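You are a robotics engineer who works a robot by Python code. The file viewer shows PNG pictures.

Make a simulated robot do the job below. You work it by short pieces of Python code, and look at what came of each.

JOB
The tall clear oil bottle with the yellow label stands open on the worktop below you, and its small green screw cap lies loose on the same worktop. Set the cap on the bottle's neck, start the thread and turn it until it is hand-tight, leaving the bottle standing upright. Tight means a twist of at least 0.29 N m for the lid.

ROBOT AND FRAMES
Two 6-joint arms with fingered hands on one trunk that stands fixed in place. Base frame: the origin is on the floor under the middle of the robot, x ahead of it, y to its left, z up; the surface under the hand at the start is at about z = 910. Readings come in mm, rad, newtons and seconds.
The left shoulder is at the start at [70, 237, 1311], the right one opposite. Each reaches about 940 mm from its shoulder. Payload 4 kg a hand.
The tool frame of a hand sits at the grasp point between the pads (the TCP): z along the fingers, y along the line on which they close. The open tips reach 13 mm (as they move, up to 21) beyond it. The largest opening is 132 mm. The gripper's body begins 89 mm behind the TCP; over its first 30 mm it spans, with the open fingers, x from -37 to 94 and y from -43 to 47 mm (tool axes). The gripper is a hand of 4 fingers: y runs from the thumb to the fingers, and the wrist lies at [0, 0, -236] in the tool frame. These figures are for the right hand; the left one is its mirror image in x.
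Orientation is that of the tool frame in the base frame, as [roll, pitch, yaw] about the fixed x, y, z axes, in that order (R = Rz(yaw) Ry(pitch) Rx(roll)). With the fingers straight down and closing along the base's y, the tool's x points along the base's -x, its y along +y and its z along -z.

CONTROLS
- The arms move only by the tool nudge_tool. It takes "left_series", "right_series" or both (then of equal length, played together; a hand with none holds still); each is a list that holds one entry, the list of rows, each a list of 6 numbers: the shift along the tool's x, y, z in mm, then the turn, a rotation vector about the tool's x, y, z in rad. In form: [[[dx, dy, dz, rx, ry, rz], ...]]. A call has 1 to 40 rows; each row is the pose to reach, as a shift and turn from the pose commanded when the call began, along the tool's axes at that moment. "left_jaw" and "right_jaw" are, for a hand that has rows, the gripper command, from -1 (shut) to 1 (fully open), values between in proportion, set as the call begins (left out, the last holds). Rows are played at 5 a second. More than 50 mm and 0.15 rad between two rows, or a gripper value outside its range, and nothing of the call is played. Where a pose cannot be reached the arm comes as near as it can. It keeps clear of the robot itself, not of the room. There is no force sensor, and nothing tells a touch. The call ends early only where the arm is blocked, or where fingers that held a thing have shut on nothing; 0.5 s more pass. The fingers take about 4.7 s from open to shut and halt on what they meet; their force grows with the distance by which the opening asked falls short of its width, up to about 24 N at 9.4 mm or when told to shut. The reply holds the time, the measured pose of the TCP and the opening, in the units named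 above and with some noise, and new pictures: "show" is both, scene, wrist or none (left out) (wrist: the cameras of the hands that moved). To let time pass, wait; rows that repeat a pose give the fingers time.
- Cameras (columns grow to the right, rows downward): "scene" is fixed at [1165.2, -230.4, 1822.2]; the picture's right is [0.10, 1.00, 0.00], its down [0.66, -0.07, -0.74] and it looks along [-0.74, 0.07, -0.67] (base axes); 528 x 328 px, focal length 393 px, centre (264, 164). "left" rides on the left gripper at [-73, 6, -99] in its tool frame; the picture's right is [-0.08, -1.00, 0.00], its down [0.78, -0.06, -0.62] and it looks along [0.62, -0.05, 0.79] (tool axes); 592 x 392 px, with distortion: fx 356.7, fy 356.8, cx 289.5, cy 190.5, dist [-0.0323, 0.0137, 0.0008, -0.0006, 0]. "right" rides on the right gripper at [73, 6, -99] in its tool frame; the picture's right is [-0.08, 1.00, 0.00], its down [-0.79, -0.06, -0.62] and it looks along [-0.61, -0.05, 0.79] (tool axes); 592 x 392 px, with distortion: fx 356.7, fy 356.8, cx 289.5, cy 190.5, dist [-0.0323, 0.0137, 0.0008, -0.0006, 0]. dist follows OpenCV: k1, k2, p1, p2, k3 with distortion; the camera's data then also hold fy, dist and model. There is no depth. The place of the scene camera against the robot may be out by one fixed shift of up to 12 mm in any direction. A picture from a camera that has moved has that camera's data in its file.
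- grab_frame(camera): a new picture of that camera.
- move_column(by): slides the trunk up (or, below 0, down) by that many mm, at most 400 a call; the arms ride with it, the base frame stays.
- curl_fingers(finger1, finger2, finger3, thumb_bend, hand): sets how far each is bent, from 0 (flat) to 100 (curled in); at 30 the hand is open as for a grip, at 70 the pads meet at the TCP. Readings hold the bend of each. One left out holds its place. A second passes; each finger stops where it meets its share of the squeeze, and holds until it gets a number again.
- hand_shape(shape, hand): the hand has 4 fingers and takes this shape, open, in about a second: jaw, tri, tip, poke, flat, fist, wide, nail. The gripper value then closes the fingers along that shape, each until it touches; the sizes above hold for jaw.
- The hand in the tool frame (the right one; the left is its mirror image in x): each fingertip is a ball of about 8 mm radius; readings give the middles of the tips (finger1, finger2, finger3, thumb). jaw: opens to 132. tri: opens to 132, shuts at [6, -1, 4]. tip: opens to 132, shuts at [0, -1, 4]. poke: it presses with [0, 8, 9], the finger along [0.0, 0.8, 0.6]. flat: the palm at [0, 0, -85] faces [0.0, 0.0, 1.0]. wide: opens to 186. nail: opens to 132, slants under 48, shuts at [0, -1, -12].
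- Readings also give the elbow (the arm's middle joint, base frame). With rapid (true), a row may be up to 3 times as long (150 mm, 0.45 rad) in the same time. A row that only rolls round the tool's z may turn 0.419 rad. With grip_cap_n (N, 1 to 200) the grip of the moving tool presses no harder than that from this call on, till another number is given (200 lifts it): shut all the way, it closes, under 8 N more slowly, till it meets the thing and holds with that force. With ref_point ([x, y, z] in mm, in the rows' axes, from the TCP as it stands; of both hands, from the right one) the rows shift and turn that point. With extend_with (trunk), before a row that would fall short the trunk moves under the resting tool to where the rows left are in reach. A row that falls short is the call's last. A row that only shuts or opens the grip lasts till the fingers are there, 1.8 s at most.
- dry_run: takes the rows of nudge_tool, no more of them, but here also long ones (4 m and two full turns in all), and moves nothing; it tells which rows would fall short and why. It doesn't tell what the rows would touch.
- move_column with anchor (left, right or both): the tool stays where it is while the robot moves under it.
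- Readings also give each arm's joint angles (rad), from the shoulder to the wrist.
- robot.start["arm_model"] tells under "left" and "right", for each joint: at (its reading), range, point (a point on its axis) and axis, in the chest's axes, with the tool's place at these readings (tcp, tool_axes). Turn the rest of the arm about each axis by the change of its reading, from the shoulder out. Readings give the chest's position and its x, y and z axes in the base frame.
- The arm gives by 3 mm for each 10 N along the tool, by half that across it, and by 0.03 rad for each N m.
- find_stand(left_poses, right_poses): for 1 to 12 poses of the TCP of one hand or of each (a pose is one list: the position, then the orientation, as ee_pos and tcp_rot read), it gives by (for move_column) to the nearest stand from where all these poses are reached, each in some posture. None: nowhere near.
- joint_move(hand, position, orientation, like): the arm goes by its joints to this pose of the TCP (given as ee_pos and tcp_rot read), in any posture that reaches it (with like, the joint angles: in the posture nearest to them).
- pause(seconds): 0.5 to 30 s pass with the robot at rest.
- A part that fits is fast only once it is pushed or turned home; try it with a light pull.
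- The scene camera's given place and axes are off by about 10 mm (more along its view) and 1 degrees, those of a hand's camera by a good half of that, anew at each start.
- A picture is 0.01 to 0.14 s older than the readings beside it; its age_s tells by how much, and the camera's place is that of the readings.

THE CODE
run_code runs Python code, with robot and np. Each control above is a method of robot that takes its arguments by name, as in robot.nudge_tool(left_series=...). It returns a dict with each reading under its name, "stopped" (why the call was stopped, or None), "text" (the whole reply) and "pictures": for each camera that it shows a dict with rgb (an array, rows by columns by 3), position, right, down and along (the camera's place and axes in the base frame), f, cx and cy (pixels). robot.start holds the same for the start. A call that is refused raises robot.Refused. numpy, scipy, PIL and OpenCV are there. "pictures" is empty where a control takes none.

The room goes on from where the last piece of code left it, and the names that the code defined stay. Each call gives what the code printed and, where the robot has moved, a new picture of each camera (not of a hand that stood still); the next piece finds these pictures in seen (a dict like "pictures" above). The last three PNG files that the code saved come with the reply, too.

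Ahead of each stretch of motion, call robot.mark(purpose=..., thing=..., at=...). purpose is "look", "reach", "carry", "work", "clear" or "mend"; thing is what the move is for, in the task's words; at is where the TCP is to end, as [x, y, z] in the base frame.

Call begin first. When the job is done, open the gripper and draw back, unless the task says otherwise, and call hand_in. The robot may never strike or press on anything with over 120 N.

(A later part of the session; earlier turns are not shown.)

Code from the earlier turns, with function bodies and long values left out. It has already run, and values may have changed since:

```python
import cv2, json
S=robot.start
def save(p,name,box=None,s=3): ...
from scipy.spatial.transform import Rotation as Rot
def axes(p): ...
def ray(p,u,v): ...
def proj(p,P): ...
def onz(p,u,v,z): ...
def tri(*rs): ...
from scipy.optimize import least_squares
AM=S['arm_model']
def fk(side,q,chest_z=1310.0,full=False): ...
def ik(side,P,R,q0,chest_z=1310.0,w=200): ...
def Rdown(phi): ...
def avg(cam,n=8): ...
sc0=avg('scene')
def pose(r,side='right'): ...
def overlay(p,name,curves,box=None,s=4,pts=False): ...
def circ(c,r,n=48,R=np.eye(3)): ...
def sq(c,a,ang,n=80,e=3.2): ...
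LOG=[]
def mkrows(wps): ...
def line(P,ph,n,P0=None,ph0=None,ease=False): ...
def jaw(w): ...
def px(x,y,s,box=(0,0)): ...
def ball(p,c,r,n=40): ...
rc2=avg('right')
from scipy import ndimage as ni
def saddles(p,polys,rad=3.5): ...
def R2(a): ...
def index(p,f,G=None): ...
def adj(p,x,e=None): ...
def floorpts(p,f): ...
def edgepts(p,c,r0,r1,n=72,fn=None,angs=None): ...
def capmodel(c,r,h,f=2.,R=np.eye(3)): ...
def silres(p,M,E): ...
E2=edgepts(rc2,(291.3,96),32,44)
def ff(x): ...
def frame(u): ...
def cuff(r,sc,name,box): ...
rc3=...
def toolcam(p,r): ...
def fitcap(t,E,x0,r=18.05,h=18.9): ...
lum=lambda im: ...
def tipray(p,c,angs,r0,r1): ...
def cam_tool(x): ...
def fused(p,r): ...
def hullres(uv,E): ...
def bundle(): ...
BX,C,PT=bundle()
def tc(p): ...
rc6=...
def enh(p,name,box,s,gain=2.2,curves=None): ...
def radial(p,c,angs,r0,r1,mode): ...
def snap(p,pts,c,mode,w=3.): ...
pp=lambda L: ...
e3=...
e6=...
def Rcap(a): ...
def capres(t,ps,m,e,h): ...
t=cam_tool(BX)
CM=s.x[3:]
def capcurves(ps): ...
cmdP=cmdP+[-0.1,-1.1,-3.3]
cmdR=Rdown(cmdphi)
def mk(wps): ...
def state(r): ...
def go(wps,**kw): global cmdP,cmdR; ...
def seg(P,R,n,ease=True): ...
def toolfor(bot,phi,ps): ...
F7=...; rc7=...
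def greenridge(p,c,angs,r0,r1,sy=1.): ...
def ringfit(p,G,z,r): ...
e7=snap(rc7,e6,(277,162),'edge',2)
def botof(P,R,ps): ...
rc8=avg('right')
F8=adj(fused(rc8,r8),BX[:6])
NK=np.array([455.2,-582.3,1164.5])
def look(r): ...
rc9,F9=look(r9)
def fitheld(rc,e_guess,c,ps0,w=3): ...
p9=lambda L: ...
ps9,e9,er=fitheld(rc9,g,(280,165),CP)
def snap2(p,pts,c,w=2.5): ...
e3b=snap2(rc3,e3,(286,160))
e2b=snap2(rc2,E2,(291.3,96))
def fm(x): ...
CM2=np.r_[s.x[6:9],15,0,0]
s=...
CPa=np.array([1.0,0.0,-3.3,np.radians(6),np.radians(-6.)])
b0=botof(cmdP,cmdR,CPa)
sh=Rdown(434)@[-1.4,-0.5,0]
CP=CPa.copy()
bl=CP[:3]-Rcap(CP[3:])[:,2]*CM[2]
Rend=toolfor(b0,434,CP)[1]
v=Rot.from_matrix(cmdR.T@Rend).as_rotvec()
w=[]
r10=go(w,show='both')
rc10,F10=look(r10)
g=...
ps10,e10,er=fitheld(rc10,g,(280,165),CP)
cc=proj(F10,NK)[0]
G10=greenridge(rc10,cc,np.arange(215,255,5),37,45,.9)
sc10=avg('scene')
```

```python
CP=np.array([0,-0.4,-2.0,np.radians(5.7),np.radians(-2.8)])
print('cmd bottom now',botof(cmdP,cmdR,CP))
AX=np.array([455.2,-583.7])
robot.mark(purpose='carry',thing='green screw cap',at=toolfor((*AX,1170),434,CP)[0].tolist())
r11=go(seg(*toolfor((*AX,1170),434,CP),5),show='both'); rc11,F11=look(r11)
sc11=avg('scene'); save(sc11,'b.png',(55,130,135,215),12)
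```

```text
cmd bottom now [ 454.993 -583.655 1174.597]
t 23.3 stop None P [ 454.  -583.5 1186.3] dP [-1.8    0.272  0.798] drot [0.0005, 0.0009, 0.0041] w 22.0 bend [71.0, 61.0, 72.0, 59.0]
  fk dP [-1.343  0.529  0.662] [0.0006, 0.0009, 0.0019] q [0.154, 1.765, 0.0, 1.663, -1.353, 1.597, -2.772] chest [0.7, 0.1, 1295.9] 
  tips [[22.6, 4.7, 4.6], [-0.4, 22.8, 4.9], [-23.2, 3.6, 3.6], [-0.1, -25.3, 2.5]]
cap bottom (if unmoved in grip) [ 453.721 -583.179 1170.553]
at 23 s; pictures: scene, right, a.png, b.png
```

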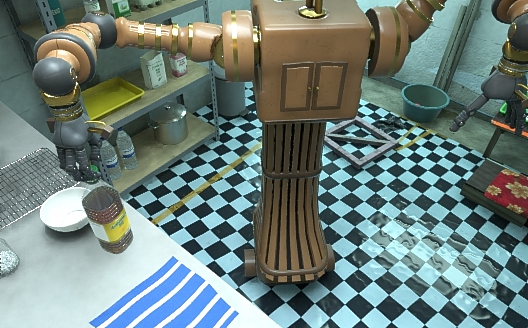

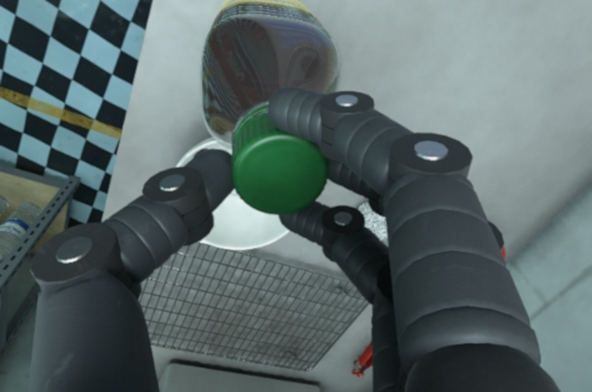

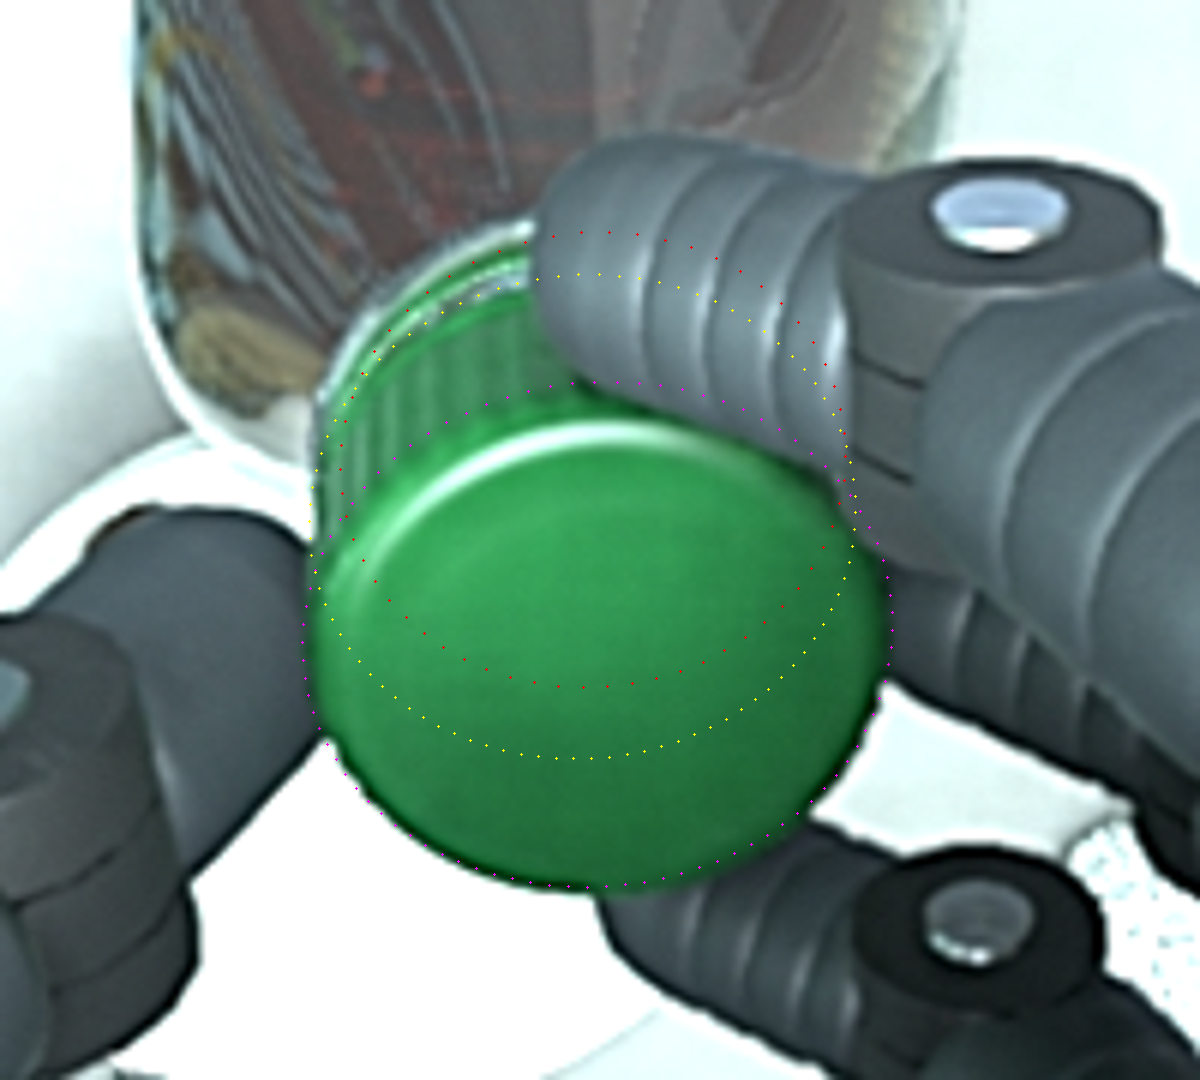

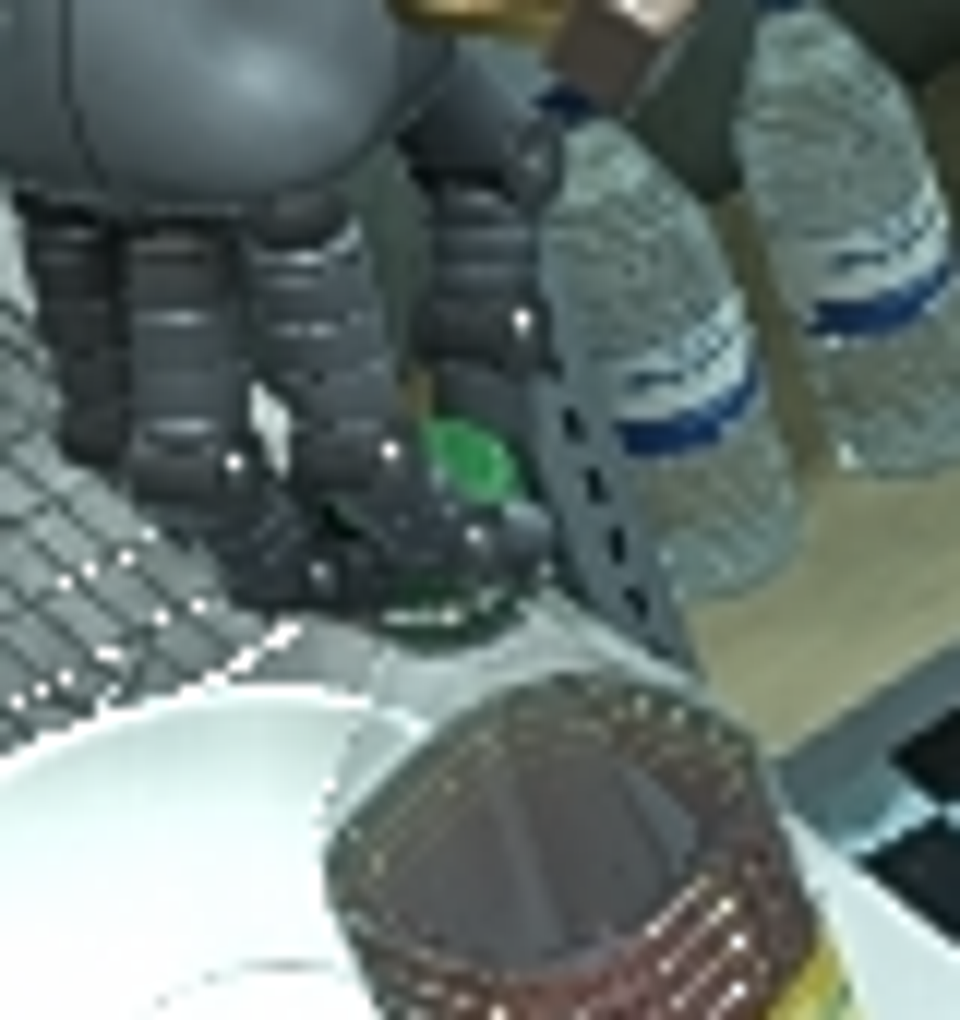

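```python
phi=434.
def turn(ph0,ph1,z0,z1,n=None,ps=None):
    ps=CP if ps is None else ps
    n=n or int(np.ceil(abs(np.radians(ph1-ph0))/.146))
    return [toolfor((*AX,z0+(z1-z0)*i/n),ph0+(ph1-ph0)*i/n,ps) for i in range(1,n+1)]
w=turn(434,114,1168,1165)
print(robot.dry_run(right_series=[mk(w)])['text'])
q=np.array(r11['right_joint angles'])
for i,(P,R) in enumerate(w):
    q,e=ik('right',P,R,q,1295)
    if i%3==0 or i==len(w)-1: print(i,q,round(e,2))
print(r11['text'])
```

```text
right hand would fall short: row 22, 23, 24, 25, 26, 27, 28, 29, 30, 31, 32, 33, 34, 35, 36, 37, 38, 39 (row 22: joint 6 at its end (1 is at the shoulder); short by 1.0 mm and 2.897 rad; another posture of the arm reaches the last pose; with extend_with the robot looks for a place from which the rows are in reach)
right fingertips at the last pose, as now bent (base frame): [[451.0, -560.0, 1178.0], [477.0, -573.0, 1179.0], [469.0, -602.0, 1177.0], [432.0, -593.0, 1176.0]]
0 [ 0.15   1.764  0.     1.673 -1.371  1.59  -2.618] 0.0
3 [ 0.122  1.798  0.     1.698 -1.386  1.567 -2.168] 0.0
6 [ 0.053  1.874  0.     1.704 -1.353  1.52  -1.731] 0.0
9 [-0.026  1.959  0.     1.691 -1.297  1.478 -1.31 ] 0.0
12 [-0.099  2.032  0.     1.66  -1.229  1.455 -0.906] 0.0
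15 [-0.161  2.086  0.     1.618 -1.156  1.449 -0.515] 0.0
18 [-0.207  2.118  0.     1.572 -1.087  1.455 -0.13 ] 0.0
21 [-0.234  2.128  0.     1.53  -1.028  1.467  0.256] 0.0
24 [-0.24   2.117  0.     1.5   -0.989  1.477  0.653] 0.0
27 [-0.221  2.088  0.     1.488 -0.975  1.483  1.066] 0.0
30 [-0.176  2.042  0.     1.496 -0.993  1.485  1.499] 0.0
33 [-0.108  1.98   0.     1.523 -1.046  1.49   1.953] 0.0
36 [-0.024  1.906  0.     1.563 -1.133  1.507  2.425] 0.0
38 [ 0.037  1.853  0.     1.594 -1.205  1.529  2.744] 0.0
time_s: 23.3
left_ee_pos: [434.6, 370.9, 1249.4]
left_tcp_rot: [-3.141, 0.001, -3.141]
left_width: 132.0
left_shape: jaw
left_bend: [30.0, 30.0, 30.0, 30.0]
left_fingertips: [[-22.9, 73.5, 4.9], [-0.2, 74.0, 4.3], [23.1, 74.3, 5.1], [-0.4, -76.7, 3.5]]
left_joint angles: [-0.045, 2.559, 0.0, 2.0, -0.637, 1.171, -1.321]
left_elbow: [113.6, 433.5, 1594.6]
right_ee_pos: [454.0, -583.5, 1186.3]
right_tcp_rot: [3.043, -0.049, 1.298]
right_width: 22.0
right_shape: jaw
right_bend: [71.0, 61.0, 72.0, 59.0]
right_fingertips: [[22.6, 4.7, 4.6], [-0.4, 22.8, 4.9], [-23.2, 3.6, 3.6], [-0.1, -25.3, 2.5]]
right_joint angles: [0.154, 1.765, 0.0, 1.663, -1.353, 1.597, -2.772]
right_elbow: [89.8, -589.2, 1366.7]
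right joints allow a turn about the tool's z of: [5.76, -0.175]
trunk travel left (down, up): [-778.0, 162.0]
chest position: [0.7, 0.1, 1295.9]
chest axes: [[1.0, 0.0, -0.0003], [0.0, 1.0, 0.0001], [0.0003, -0.0001, 1.0]]
at 23 s; pictures: scene
```

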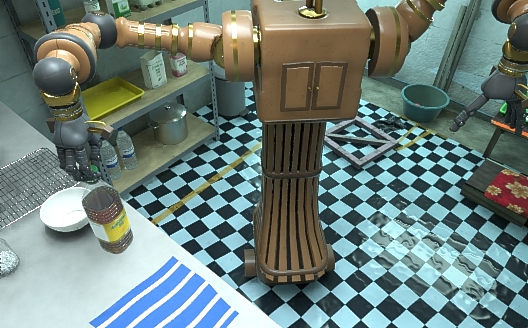

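```python
AX=np.array([455.5,-583.7])
robot.mark(purpose='work',thing='green screw cap',at=toolfor((*AX,1166),324,CP)[0].tolist())
w=seg(*toolfor((*AX,1167.5),434,CP),2,False)+turn(434,324,1167.3,1166.3)
r12=go(w,show='both'); phi=324.; rc12,F12=look(r12)
sc12=avg('scene'); 
def pair(a,b,name,box=(55,130,160,270),s=6):
    A=np.hstack([np.asarray(p['rgb'])[box[1]:box[3],box[0]:box[2]] for p in(a,b)]); save({'rgb':A},name,None,s)
pair(sc0,sc12,'b.png')
```

```text
t 26.9 stop None P [ 454.7 -584.1 1183.1] dP [-0.527  0.139  1.298] drot [0.0058, 0.0029, -0.003] w 21.9 bend [72.0, 61.0, 72.0, 59.0]
  fk dP [-0.186 -0.136  1.873] [0.0047, 0.001, -0.0037] q [-0.11, 2.044, 0.0, 1.649, -1.21, 1.454, -0.855] chest [0.3, -0.2, 1295.1] 
  tips [[23.3, 3.8, 5.5], [-0.4, 22.8, 4.9], [-23.2, 3.6, 3.6], [-0.3, -24.9, 1.5]]
cap bottom (if unmoved in grip) [ 455.191 -583.17  1167.964]
at 27 s; pictures: scene, right, a.png, b.png
```

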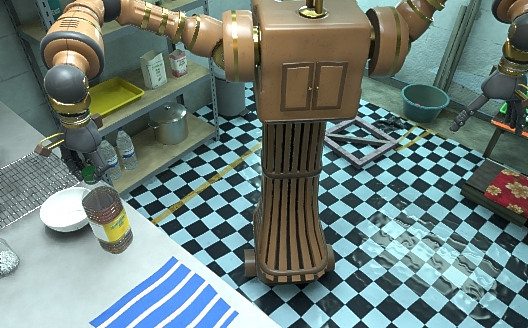

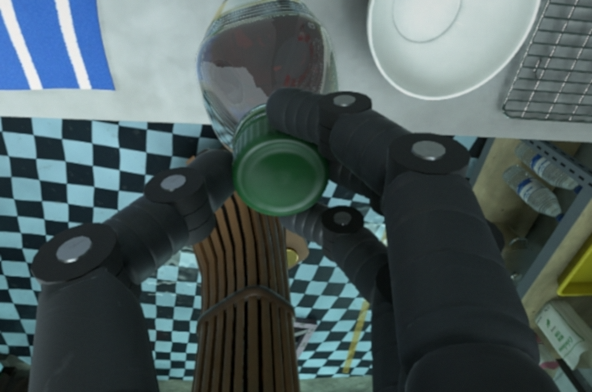

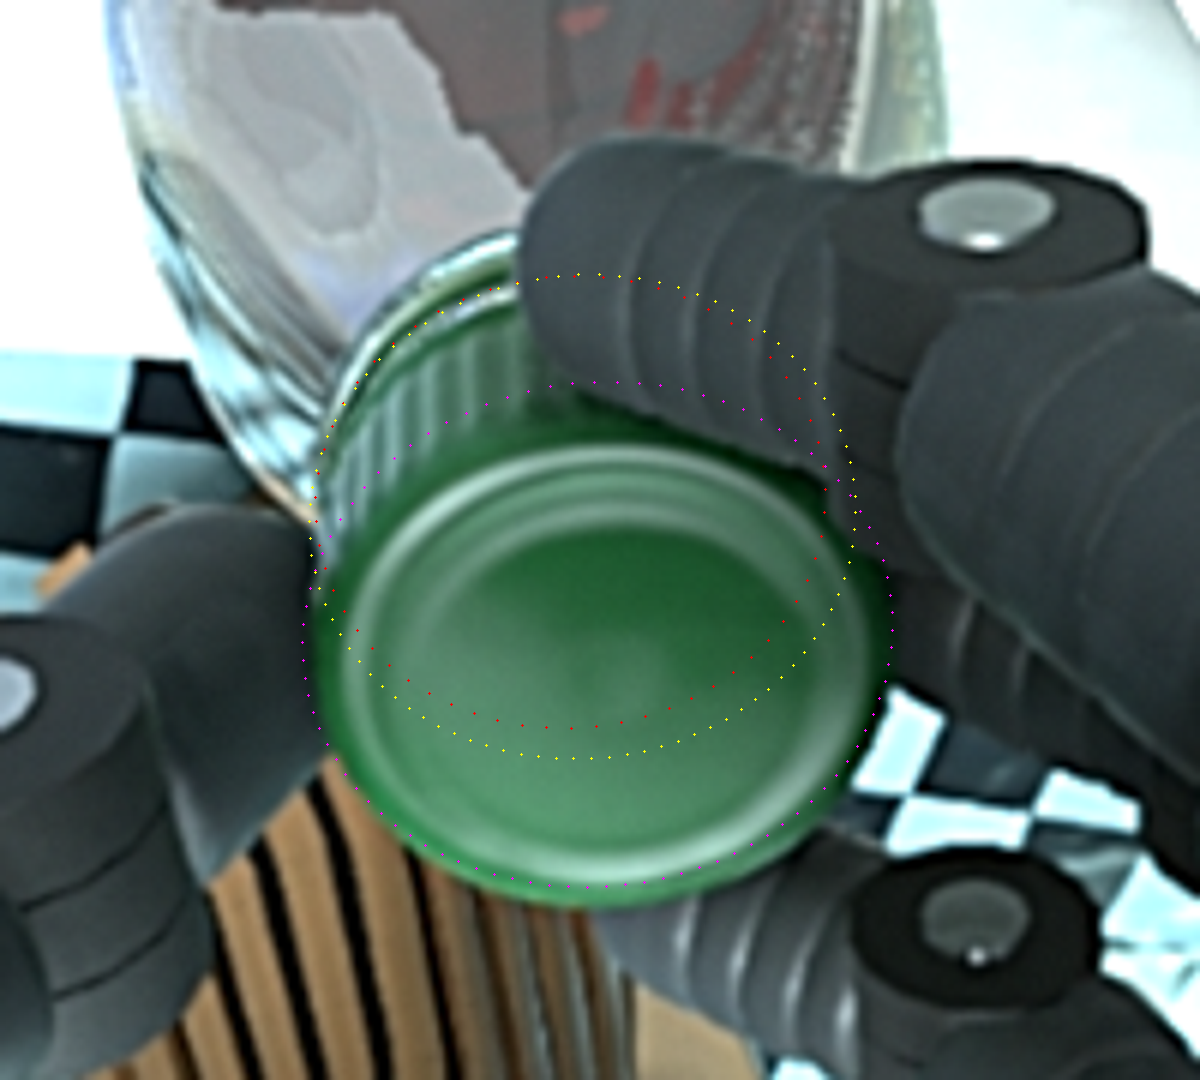

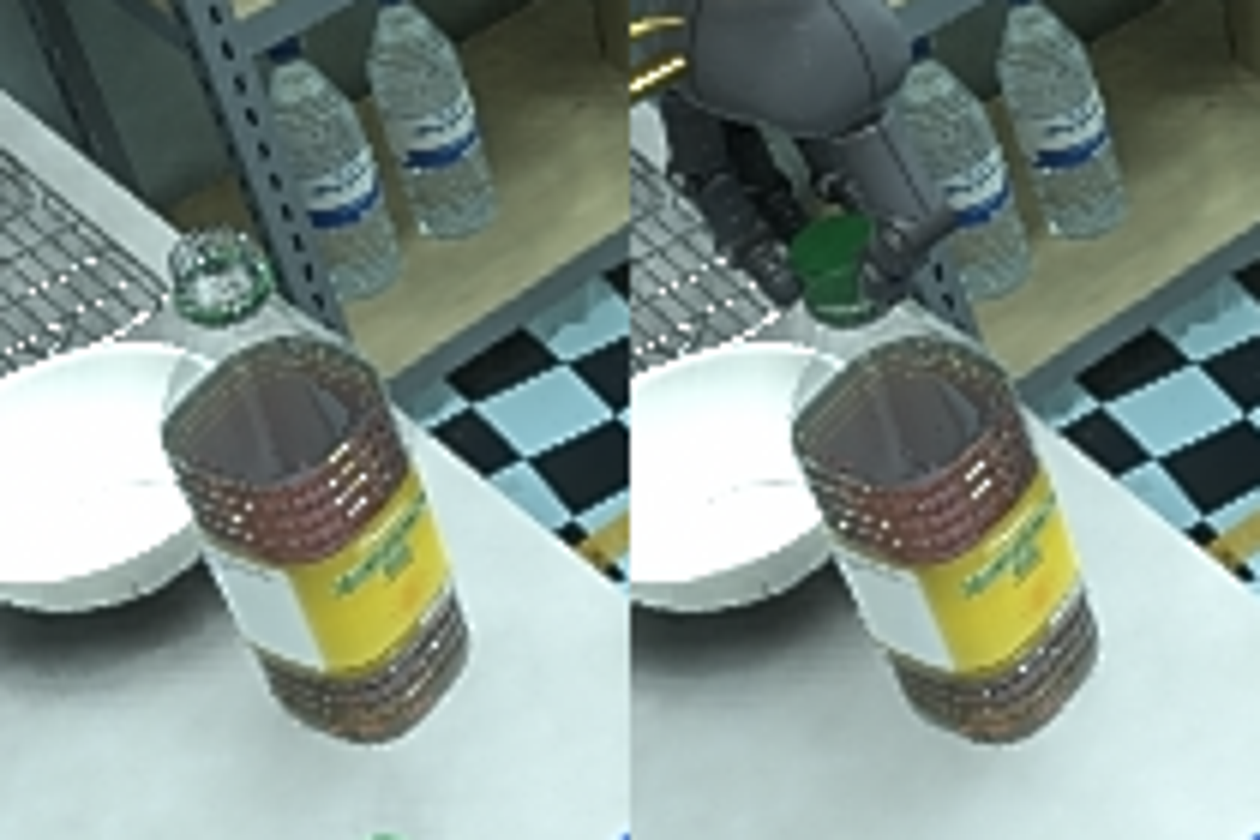

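```python
SC=adj(sc0,BX[6:12])
def labshift(b,a=None):
    a=sc0 if a is None else a
    def ch(p):
        im=np.asarray(p['rgb'],float); return ((im[...,0]-im[...,2])/(im.mean(2)+20)).astype(np.float32)
    A=ch(a)[222:243,98:118]; Bm=ch(b)[210:255,80:136]
    A4=cv2.resize(A,None,fx=8,fy=8,interpolation=cv2.INTER_CUBIC);B4=cv2.resize(Bm,None,fx=8,fy=8,interpolation=cv2.INTER_CUBIC)
    m=cv2.matchTemplate(B4,A4,cv2.TM_CCOEFF_NORMED); _,v,_,l=cv2.minMaxLoc(m)
    d=np.array(l)/8-[18,12]; print('label shift px',d,'score',round(v,3),'~deg cw',round(-d[0]/0.29,1))
labshift(sc12)
robot.mark(purpose='work',thing='green screw cap',at=toolfor((*AX,1164.5),214,CP)[0].tolist())
r13=go(turn(324,214,1166.2,1164.6),show='both'); phi=214.; rc13,F13=look(r13)
sc13=avg('scene'); pair(sc12,sc13,'b.png'); labshift(sc13)
```

```text
label shift px [-0.25   0.125] score 0.999 ~deg cw 0.9
t 30.1 stop None P [ 454.8 -582.9 1182.7] dP [-0.286  0.359  2.598] drot [0.0005, -0.0042, -0.0022] w 22.0 bend [72.0, 61.0, 72.0, 59.0]
  fk dP [-0.142  0.165  1.774] [-0.0006, -0.0047, -0.0049] q [-0.225, 2.098, 0.0, 1.494, -0.981, 1.48, 0.908] chest [0.4, -0.6, 1295.1] 
  tips [[23.7, 4.0, 4.6], [-0.3, 22.9, 4.0], [-23.2, 3.6, 3.6], [-0.3, -24.9, 1.5]]
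cap bottom (if unmoved in grip) [ 455.544 -583.294 1166.977]
label shift px [-0.25   0.125] score 0.999 ~deg cw 0.9
at 30 s; pictures: scene, right, a.png, b.png
```

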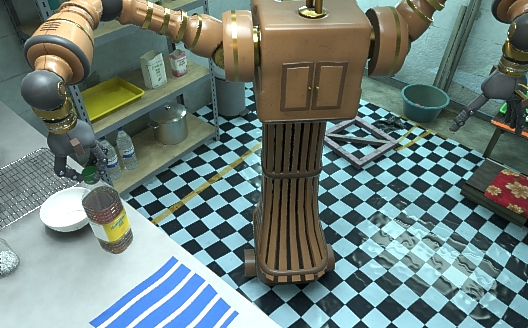

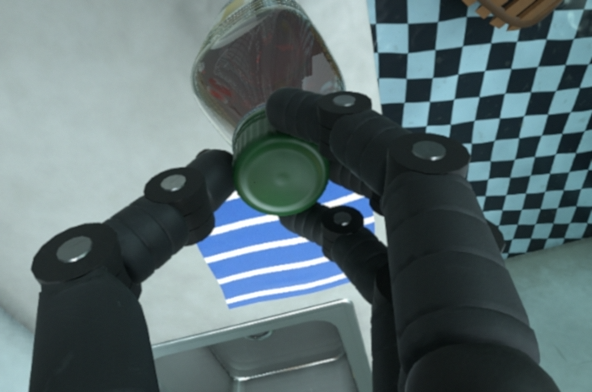

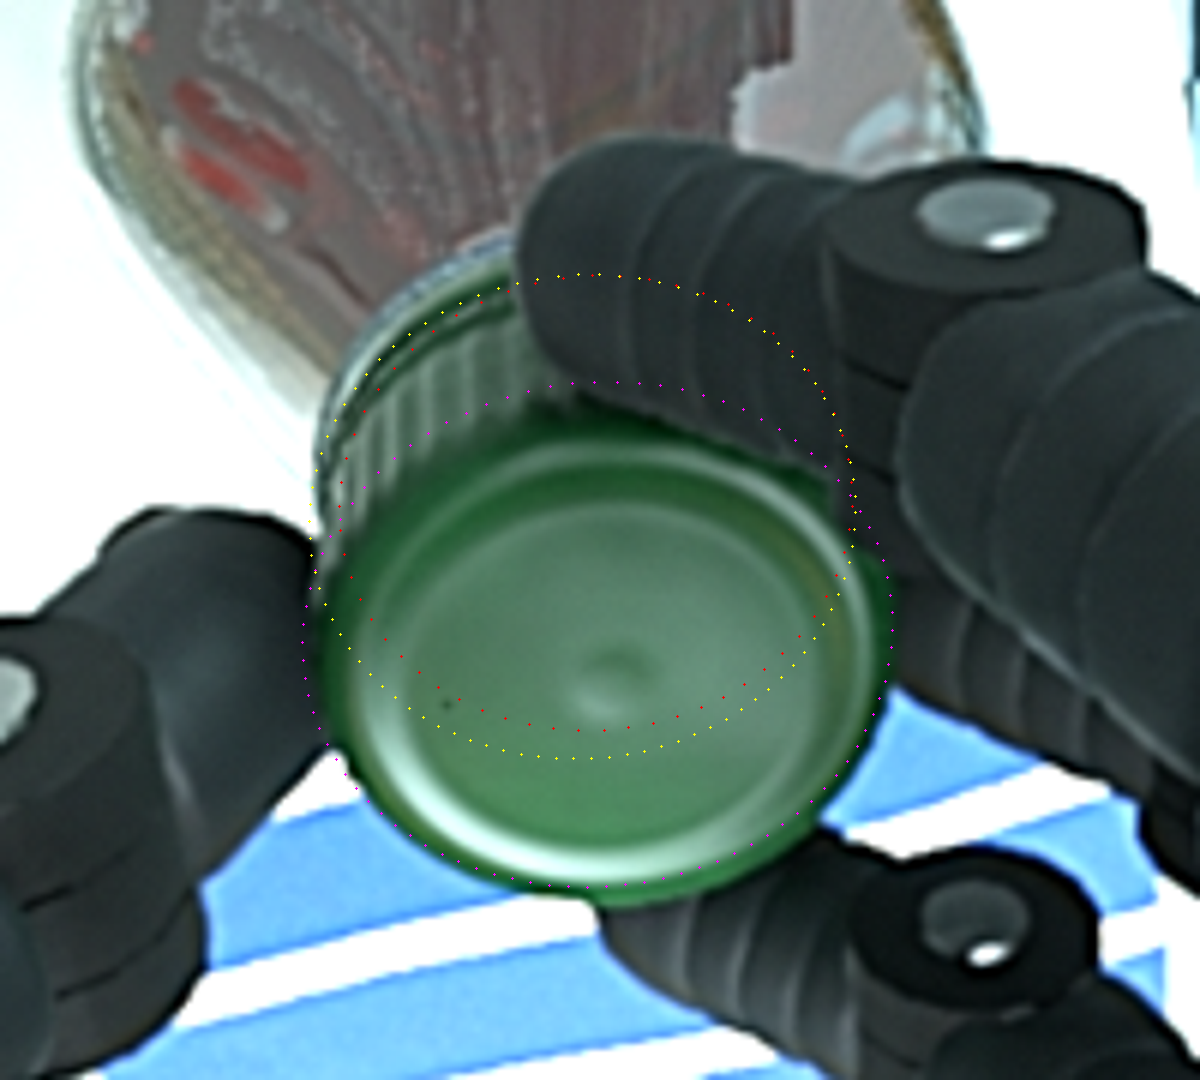

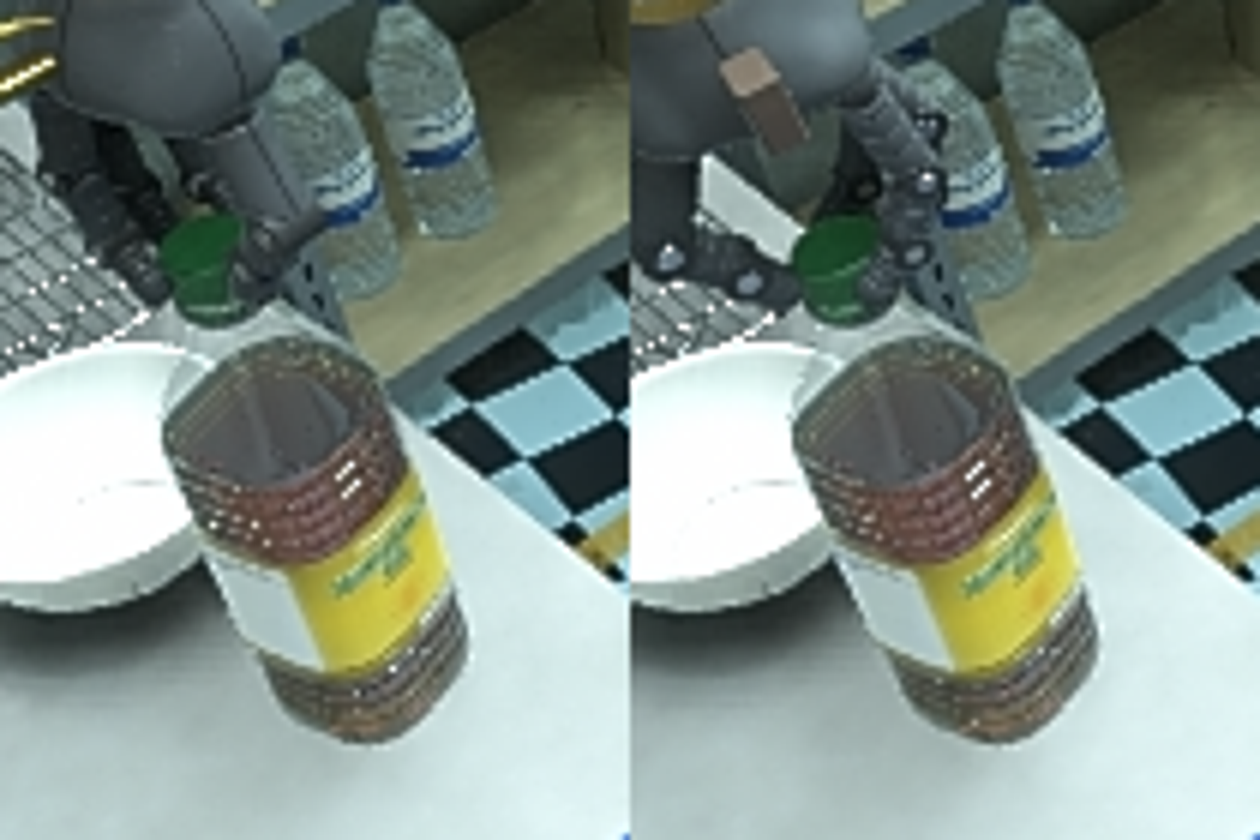

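```python
robot.mark(purpose='work',thing='green screw cap',at=toolfor((*AX,1162),150,CP)[0].tolist())
r14=go(turn(214,150,1164.2,1162.2),show='both'); phi=150.; rc14,F14=look(r14)
sc14=avg('scene'); pair(sc13,sc14,'b.png'); labshift(sc14)
```

```text
t 32.1 stop None P [ 454.6 -583.5 1181.4] dP [-1.115 -0.365  3.698] drot [-0.0087, -0.0052, 0.0008] w 22.0 bend [72.0, 62.0, 72.0, 59.0]
  fk dP [-1.097  0.114  3.375] [-0.0085, -0.0032, 0.0013] q [-0.079, 1.957, 0.0, 1.541, -1.08, 1.496, 2.058] chest [0.3, 0.0, 1295.2] 
  tips [[22.4, 3.6, 4.1], [0.3, 22.4, 4.3], [-23.2, 3.6, 3.6], [0.3, -24.9, 2.6]]
cap bottom (if unmoved in grip) [ 454.641 -583.833 1165.638]
label shift px [-7.875  1.5  ] score 0.942 ~deg cw 27.2
at 32 s; pictures: scene, right, a.png, b.png
```

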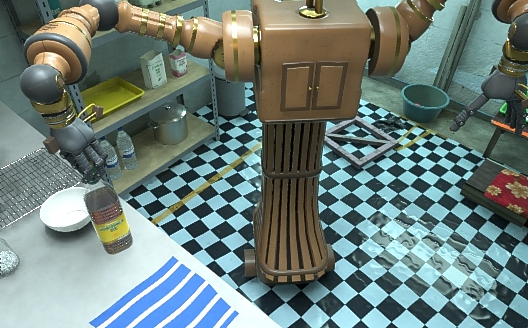

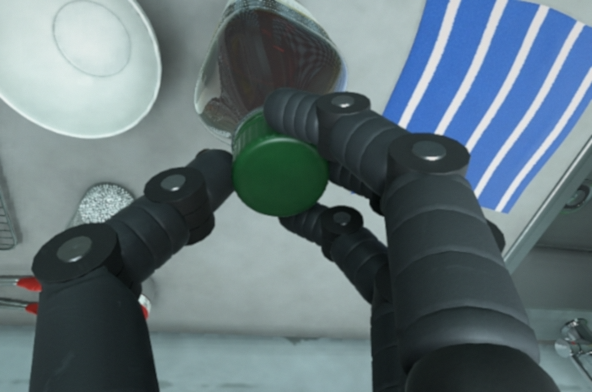

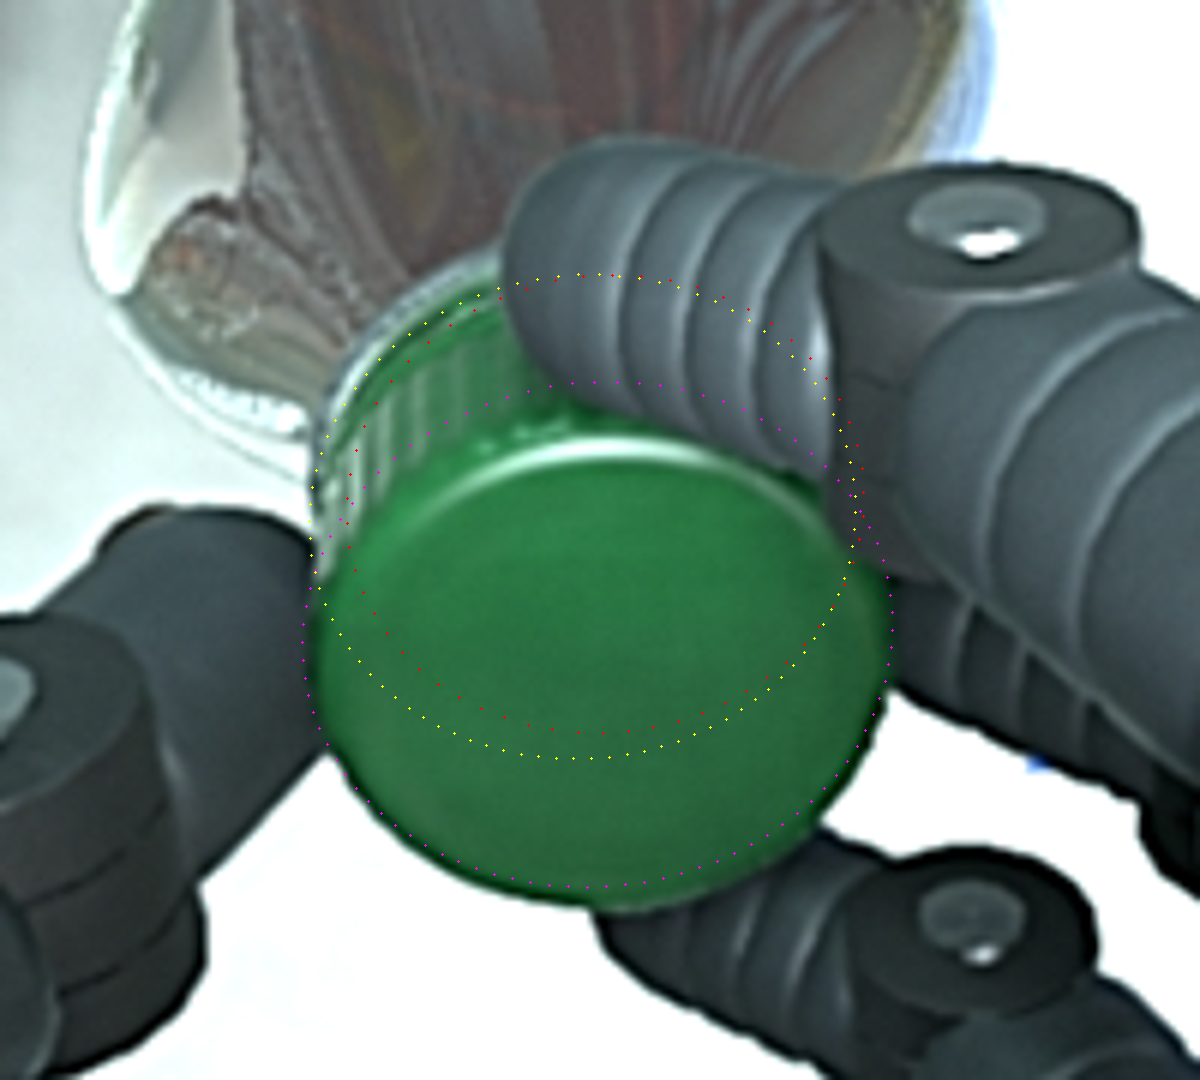

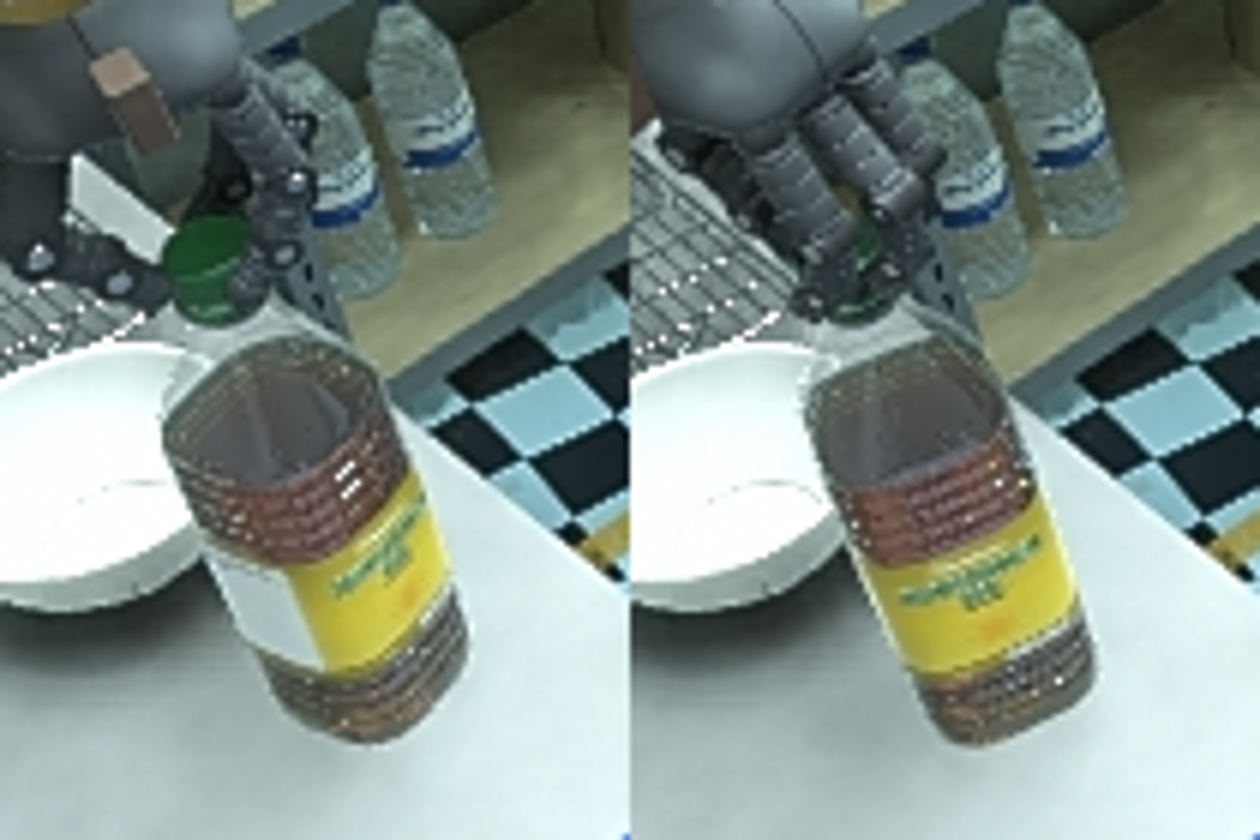

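```python
def Rside(psi,up):  # tool z horizontal at heading psi, tool x up(+1)/down(-1)
    z=np.array([np.cos(np.radians(psi)),np.sin(np.radians(psi)),0]); x=np.array([0,0,up*1.]); return np.array([x,np.cross(z,x),z]).T
def margin(side,q):
    rg=np.array(AM[side]['range']); m=np.minimum(q-rg[:,0],rg[:,1]-q); m[2]=9; return m
for cz in (1200,1295,1380,1455):
  for x in (450,550,650,700):
    # right: largest y reachable with the bottle upright
    best=None
    for ph in (150,180,270,330,0):
        q=np.array([.3,.6,0,1.4,-2.5,1.6,0.]); q[6]=np.radians(270-ph if ph else -90)
        ok=None
        for y in np.arange(-460,-150,10):
            q,e=ik('right',*toolfor((x,y,1195),ph,CP),q,cz)
            if e<.3: ok=(y,ph,q.copy())
            elif ok: break
        if ok and(best is None or ok[0]>best[0]): best=ok
    q=np.array([.8,-.2,0,.8,1.5,1.2,0.]); okl=None
    for y in np.arange(-100,-300,-10):
        q,e=ik('left',np.array([x,y,1070.]),Rside(-90,-1),q,cz)
        if e<.3: okl=(y,q.copy())
        elif okl: break
    print(cz,x,'R',best,'L',okl)
```

```text
1200 450 R None L None
1200 550 R None L (np.int64(-130), array([ 0.454, -0.378,  0.   ,  1.678,  1.195, -1.61 ,  0.555]))
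1200 650 R None L (np.int64(-210), array([ 0.782, -0.397,  0.   ,  1.092,  1.214, -1.392,  0.335]))
1200 700 R None L (np.int64(-260), array([ 1.108, -0.396,  0.   ,  0.49 ,  1.376, -1.223,  0.062]))
1295 450 R None L (np.int64(-100), array([ 0.072, -0.379,  0.   ,  1.919,  1.213, -1.697,  0.397]))
1295 550 R None L (np.int64(-160), array([ 0.36 , -0.399,  0.   ,  1.504,  1.173, -1.545,  0.298]))
1295 650 R None L (np.int64(-240), array([ 0.772, -0.401,  0.   ,  0.817,  1.271, -1.3  ,  0.059]))
1295 700 R None L (np.int64(-210), array([ 1.076, -0.308,  0.   ,  0.295,  1.479, -1.277, -0.185]))
1380 450 R None L (np.int64(-130), array([ 0.02 , -0.389,  0.   ,  1.706,  1.185, -1.622,  0.145]))
1380 550 R None L (np.int64(-190), array([ 0.345, -0.397,  0.   ,  1.26 ,  1.192, -1.452,  0.057]))
1380 650 R None L (np.int64(-240), array([ 0.904, -0.355,  0.   ,  0.339,  1.448, -1.237, -0.308]))
1380 700 R None L None
1455 450 R (np.int64(-430), 150, array([ 0.311,  1.05 ,  0.   ,  1.977, -1.825,  2.006,  2.541])) L (np.int64(-160), array([ 0.034, -0.383,  0.   ,  1.455,  1.19 , -1.528, -0.074]))
1455 550 R None L (np.int64(-230), array([ 0.423, -0.398,  0.   ,  0.901,  1.253, -1.328, -0.207]))
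1455 650 R None L None
1455 700 R (np.int64(-420), 150, array([ 1.113,  0.352,  0.   ,  0.858, -2.854,  2.007,  1.895])) L None
at 32 s; pictures: none, as the robot has not moved
```

```python
import time; t0=time.time()
for cz in (1295,1455):
 for dzc in (350,450,550):
  zc=cz-dzc
  for x in (300,400,500):
    best=None
    for ph in (150,0):
        q=np.array([.1,.6,0,1.4,-2.5,1.6,2. if ph else -1.5])
        ok=None
        for y in np.arange(-460,-150,15):
            q,e=ik('right',*toolfor((x,y,zc),ph,CP),q,cz)
            if e<.3: ok=(int(y),ph,q.round(2))
            elif ok: break
        if ok and(best is None or ok[0]>best[0]): best=ok
    q=np.array([.4,-.2,0,.8,1.3,-1.3,0.]); okl=None
    for y in np.arange(-100,-300,-15):
        q,e=ik('left',np.array([x,y,zc-110.]),Rside(-90,-1),q,cz)
        if e<.3: okl=(int(y),q.round(2))
        elif okl: break
    print(cz,zc,x,'R',best,'L',okl)
 break
print(time.time()-t0)
```

```text
1295 945 300 R None L (-145, array([-0.35, -0.39,  0.  ,  1.59,  1.18, -1.58, -0.33]))
1295 945 400 R (-340, 150, array([ 0.06,  0.82,  0.  ,  2.22, -2.07,  1.99,  2.66])) L (-175, array([-0.05, -0.38,  0.  ,  1.31,  1.21, -1.48, -0.29]))
1295 945 500 R (-445, 150, array([ 0.33,  0.79,  0.  ,  1.74, -2.18,  2.  ,  2.28])) L (-235, array([ 0.35, -0.39,  0.  ,  0.77,  1.3 , -1.3 , -0.41]))
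1295 845 300 R (-265, 150, array([-0.34,  0.45,  0.  ,  2.41, -2.57,  1.95,  2.5 ])) L (-220, array([-0.13, -0.4 ,  0.  ,  1.  ,  1.23, -1.36, -0.67]))
1295 845 400 R (-295, 150, array([-0.04,  0.43,  0.  ,  2.13, -2.55,  2.  ,  2.39])) L (-265, array([ 0.4 , -0.39,  0.  ,  0.24,  1.47, -1.19, -0.9 ]))
1295 845 500 R (-310, 150, array([ 0.23,  0.32,  0.  ,  1.8 , -2.67,  2.  ,  2.23])) L None
1295 745 300 R (-250, 150, array([-0.41,  0.21,  0.  ,  2.18, -2.84,  1.74,  2.23])) L None
1295 745 400 R (-265, 150, array([-0.12,  0.2 ,  0.  ,  1.94, -2.82,  1.8 ,  2.2 ])) L None
1295 745 500 R (-280, 150, array([ 0.16,  0.19,  0.  ,  1.62, -2.84,  1.77,  2.13])) L None
6.470418691635132
at 32 s; pictures: none, as the robot has not moved
```

```python
prev=np.array(S['right_joint angles'])
for i,(P,R,r) in enumerate(LOG):
    if np.isscalar(R): R=Rdown(R)
    P=P+([-0.1,-1.1,-3.3] if i in(3,4) else 0)
    qm=np.array(r['right_joint angles']); q,e=ik('right',P,R,qm,1310 if i<2 else 1295)
    print(r['time_s'],'err mrad',((qm-q)*1e3).round(1),'moved',(q-prev).round(2)); prev=q
print(np.array([r['left_joint angles'] for _,_,r in LOG]).std(0)*1e3)
ps14,e14,er=fitheld(rc14,p9([(322,530),(312,620),(316,700),(350,780),(400,840),(470,885),(540,905),(580,909),(660,906),(740,880),(830,805),(868,745),(892,660),(890,600)]),(280,165),CP); print(ps14[:3],np.degrees(ps14[3:]))
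A=np.hstack([np.asarray(p['rgb'])[100:165,228:280] for p in(rc11,rc12,rc13,rc14)]); A=A+1.5*(A-ni.gaussian_filter(A,(1.5,1.5,0))); save({'rgb':np.clip(A*2,0,255)},'a.png',None,8)
for k,ang in enumerate((-32-32,-32-40)):
    overlay(adj(sc14,BX[6:12]),'bc'[k]+'.png',[sq((454.5,-583,z),39,ang,e=3.6) for z in (912,968,1045,1100)],(60,155,160,270),8)
```

```text
5.5 err mrad [-0.9 -1.5  0.  -0.9  1.4  3.4 -5.4] moved [-0.7   0.09  0.   -0.46  0.2  -0.31 -3.68]
8.2 err mrad [  6.   -3.8   0.    9.5 -10.9  -5.2   5. ] moved [-0.36 -0.09  0.    0.14  0.   -0.49 -0.27]
10.5 err mrad [  9.2  -4.2   0.    5.9 -11.   -3.    3.1] moved [-0.14  0.02  0.   -0.06  0.1  -0.07 -0.07]
11.4 err mrad [11.5 -2.7  0.   7.5 -6.9  3.8  0.2] moved [-0.01  0.    0.   -0.01  0.01  0.   -0.01]
15.6 err mrad [ 7.7 -4.7  0.   7.8 -9.5 -1.1  6.7] moved [ 0.73 -0.1   0.    0.13 -0.33  0.58 -0.36]
17.3 err mrad [ 8.9 -7.2  0.   4.2 -7.6  8.3  8.6] moved [ 0.49 -0.41  0.    0.32 -0.51  0.19  0.04]
18.6 err mrad [-4.7  5.   0.  -2.3  5.6 -0.8  1.8] moved [ 0.01 -0.08  0.    0.02 -0.06  0.01 -0.02]
19.8 err mrad [-1.8 13.   0.  -1.1  9.9  0.5 -3.4] moved [ 0.01 -0.04  0.    0.01 -0.04  0.01  0.01]
21.7 err mrad [ 6.6 -2.9  0.   3.8 -4.7  8.7  4.6] moved [ 0.11 -0.13  0.   -0.05 -0.02  0.09 -0.04]
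23.3 err mrad [ 14.2 -12.1   0.    3.5  -9.8  15.3   2.2] moved [-0.07  0.07  0.    0.03  0.01 -0.06  0.02]
26.9 err mrad [ 0.3  3.   0.  -5.8  8.6  3.1 -2.7] moved [-0.25  0.26  0.   -0.    0.12 -0.13  1.92]
30.1 err mrad [ 9.  -3.5  0.   3.1 -4.1  2.   7.7] moved [-0.12  0.06  0.   -0.16  0.24  0.03  1.75]
32.1 err mrad [ 16.4  -4.2   0.    8.7 -13.9   8.6   8.4] moved [ 0.14 -0.14  0.    0.04 -0.09  0.01  1.15]
[0.722 0.462 0.    1.066 1.066 0.843 0.923]
[-5.539 -0.636  0.995] [4.651 2.047]
at 32 s; pictures: a.png, b.png, c.png
```

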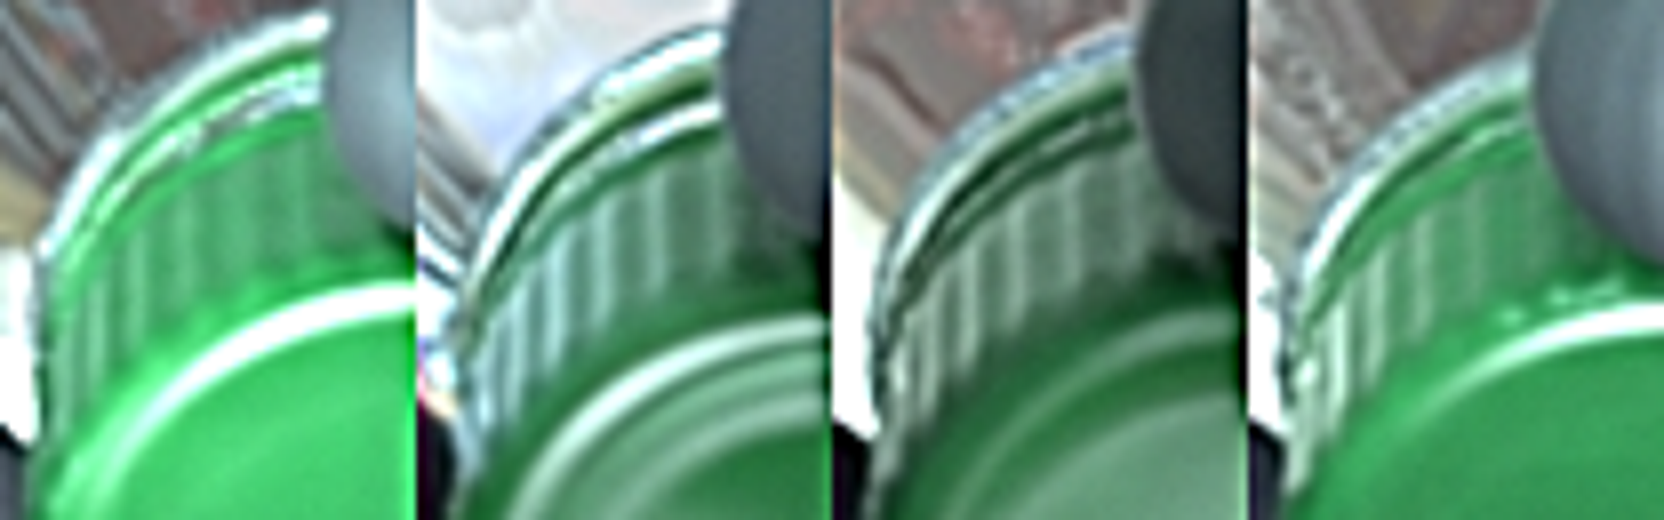

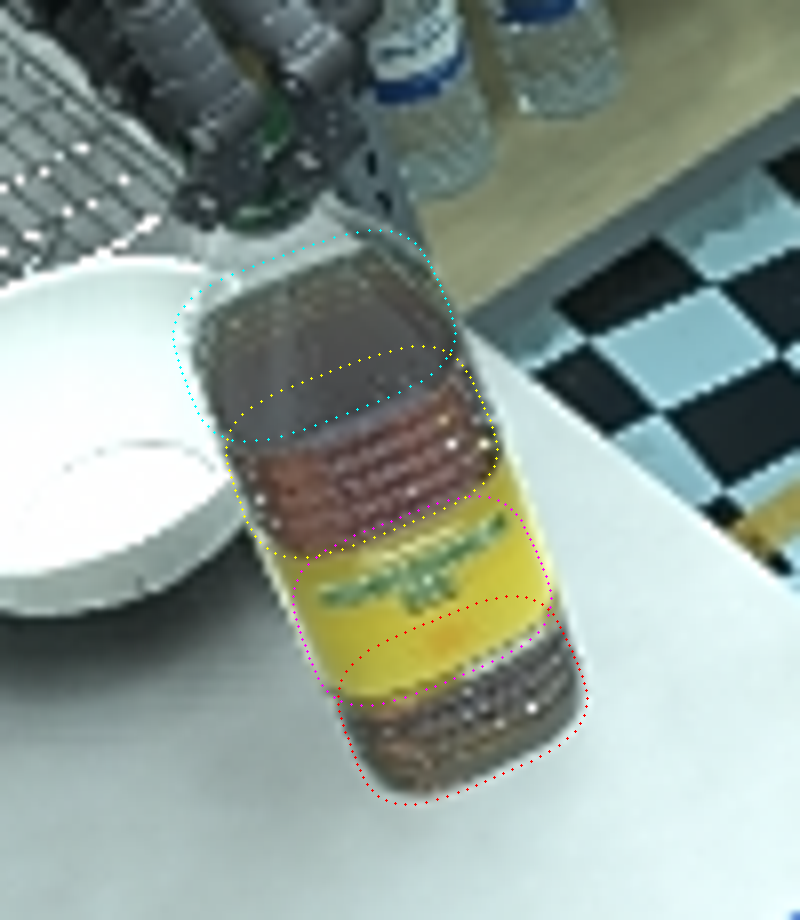

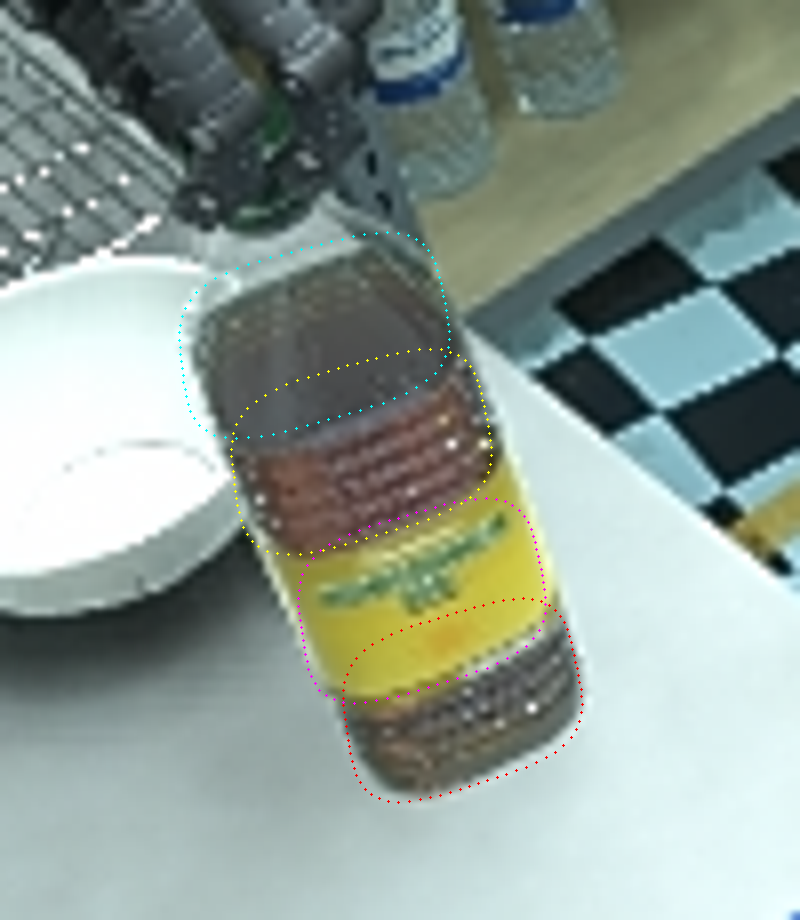

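```python
robot.mark(purpose='work',thing='green screw cap',at=toolfor((*AX,1164),135,CP)[0].tolist())
r15=go(seg(*toolfor((*AX,1156),150,CP),3,False),show='both'); rc15,F15=look(r15)
sc15=avg('scene'); pair(sc14,sc15,'b.png')
```

```text
t 33.1 stop None P [ 454.1 -582.5 1181.3] dP [-1.615  0.635  9.798] drot [-0.0097, -0.0069, -0.0012] w 22.8 bend [72.0, 62.0, 72.0, 59.0]
  fk dP [-1.002 -0.362  7.079] [-0.0094, -0.0039, -0.0001] q [-0.079, 1.951, 0.0, 1.543, -1.087, 1.494, 2.061] chest [-0.9, 2.0, 1296.2] 
  tips [[23.1, 3.8, 3.7], [0.0, 23.7, 4.0], [-23.0, 3.8, 3.4], [-0.2, -24.9, 1.9]]
cap bottom (if unmoved in grip) [ 454.382 -583.016 1165.721]
at 33 s; pictures: scene, a.png, b.png
```

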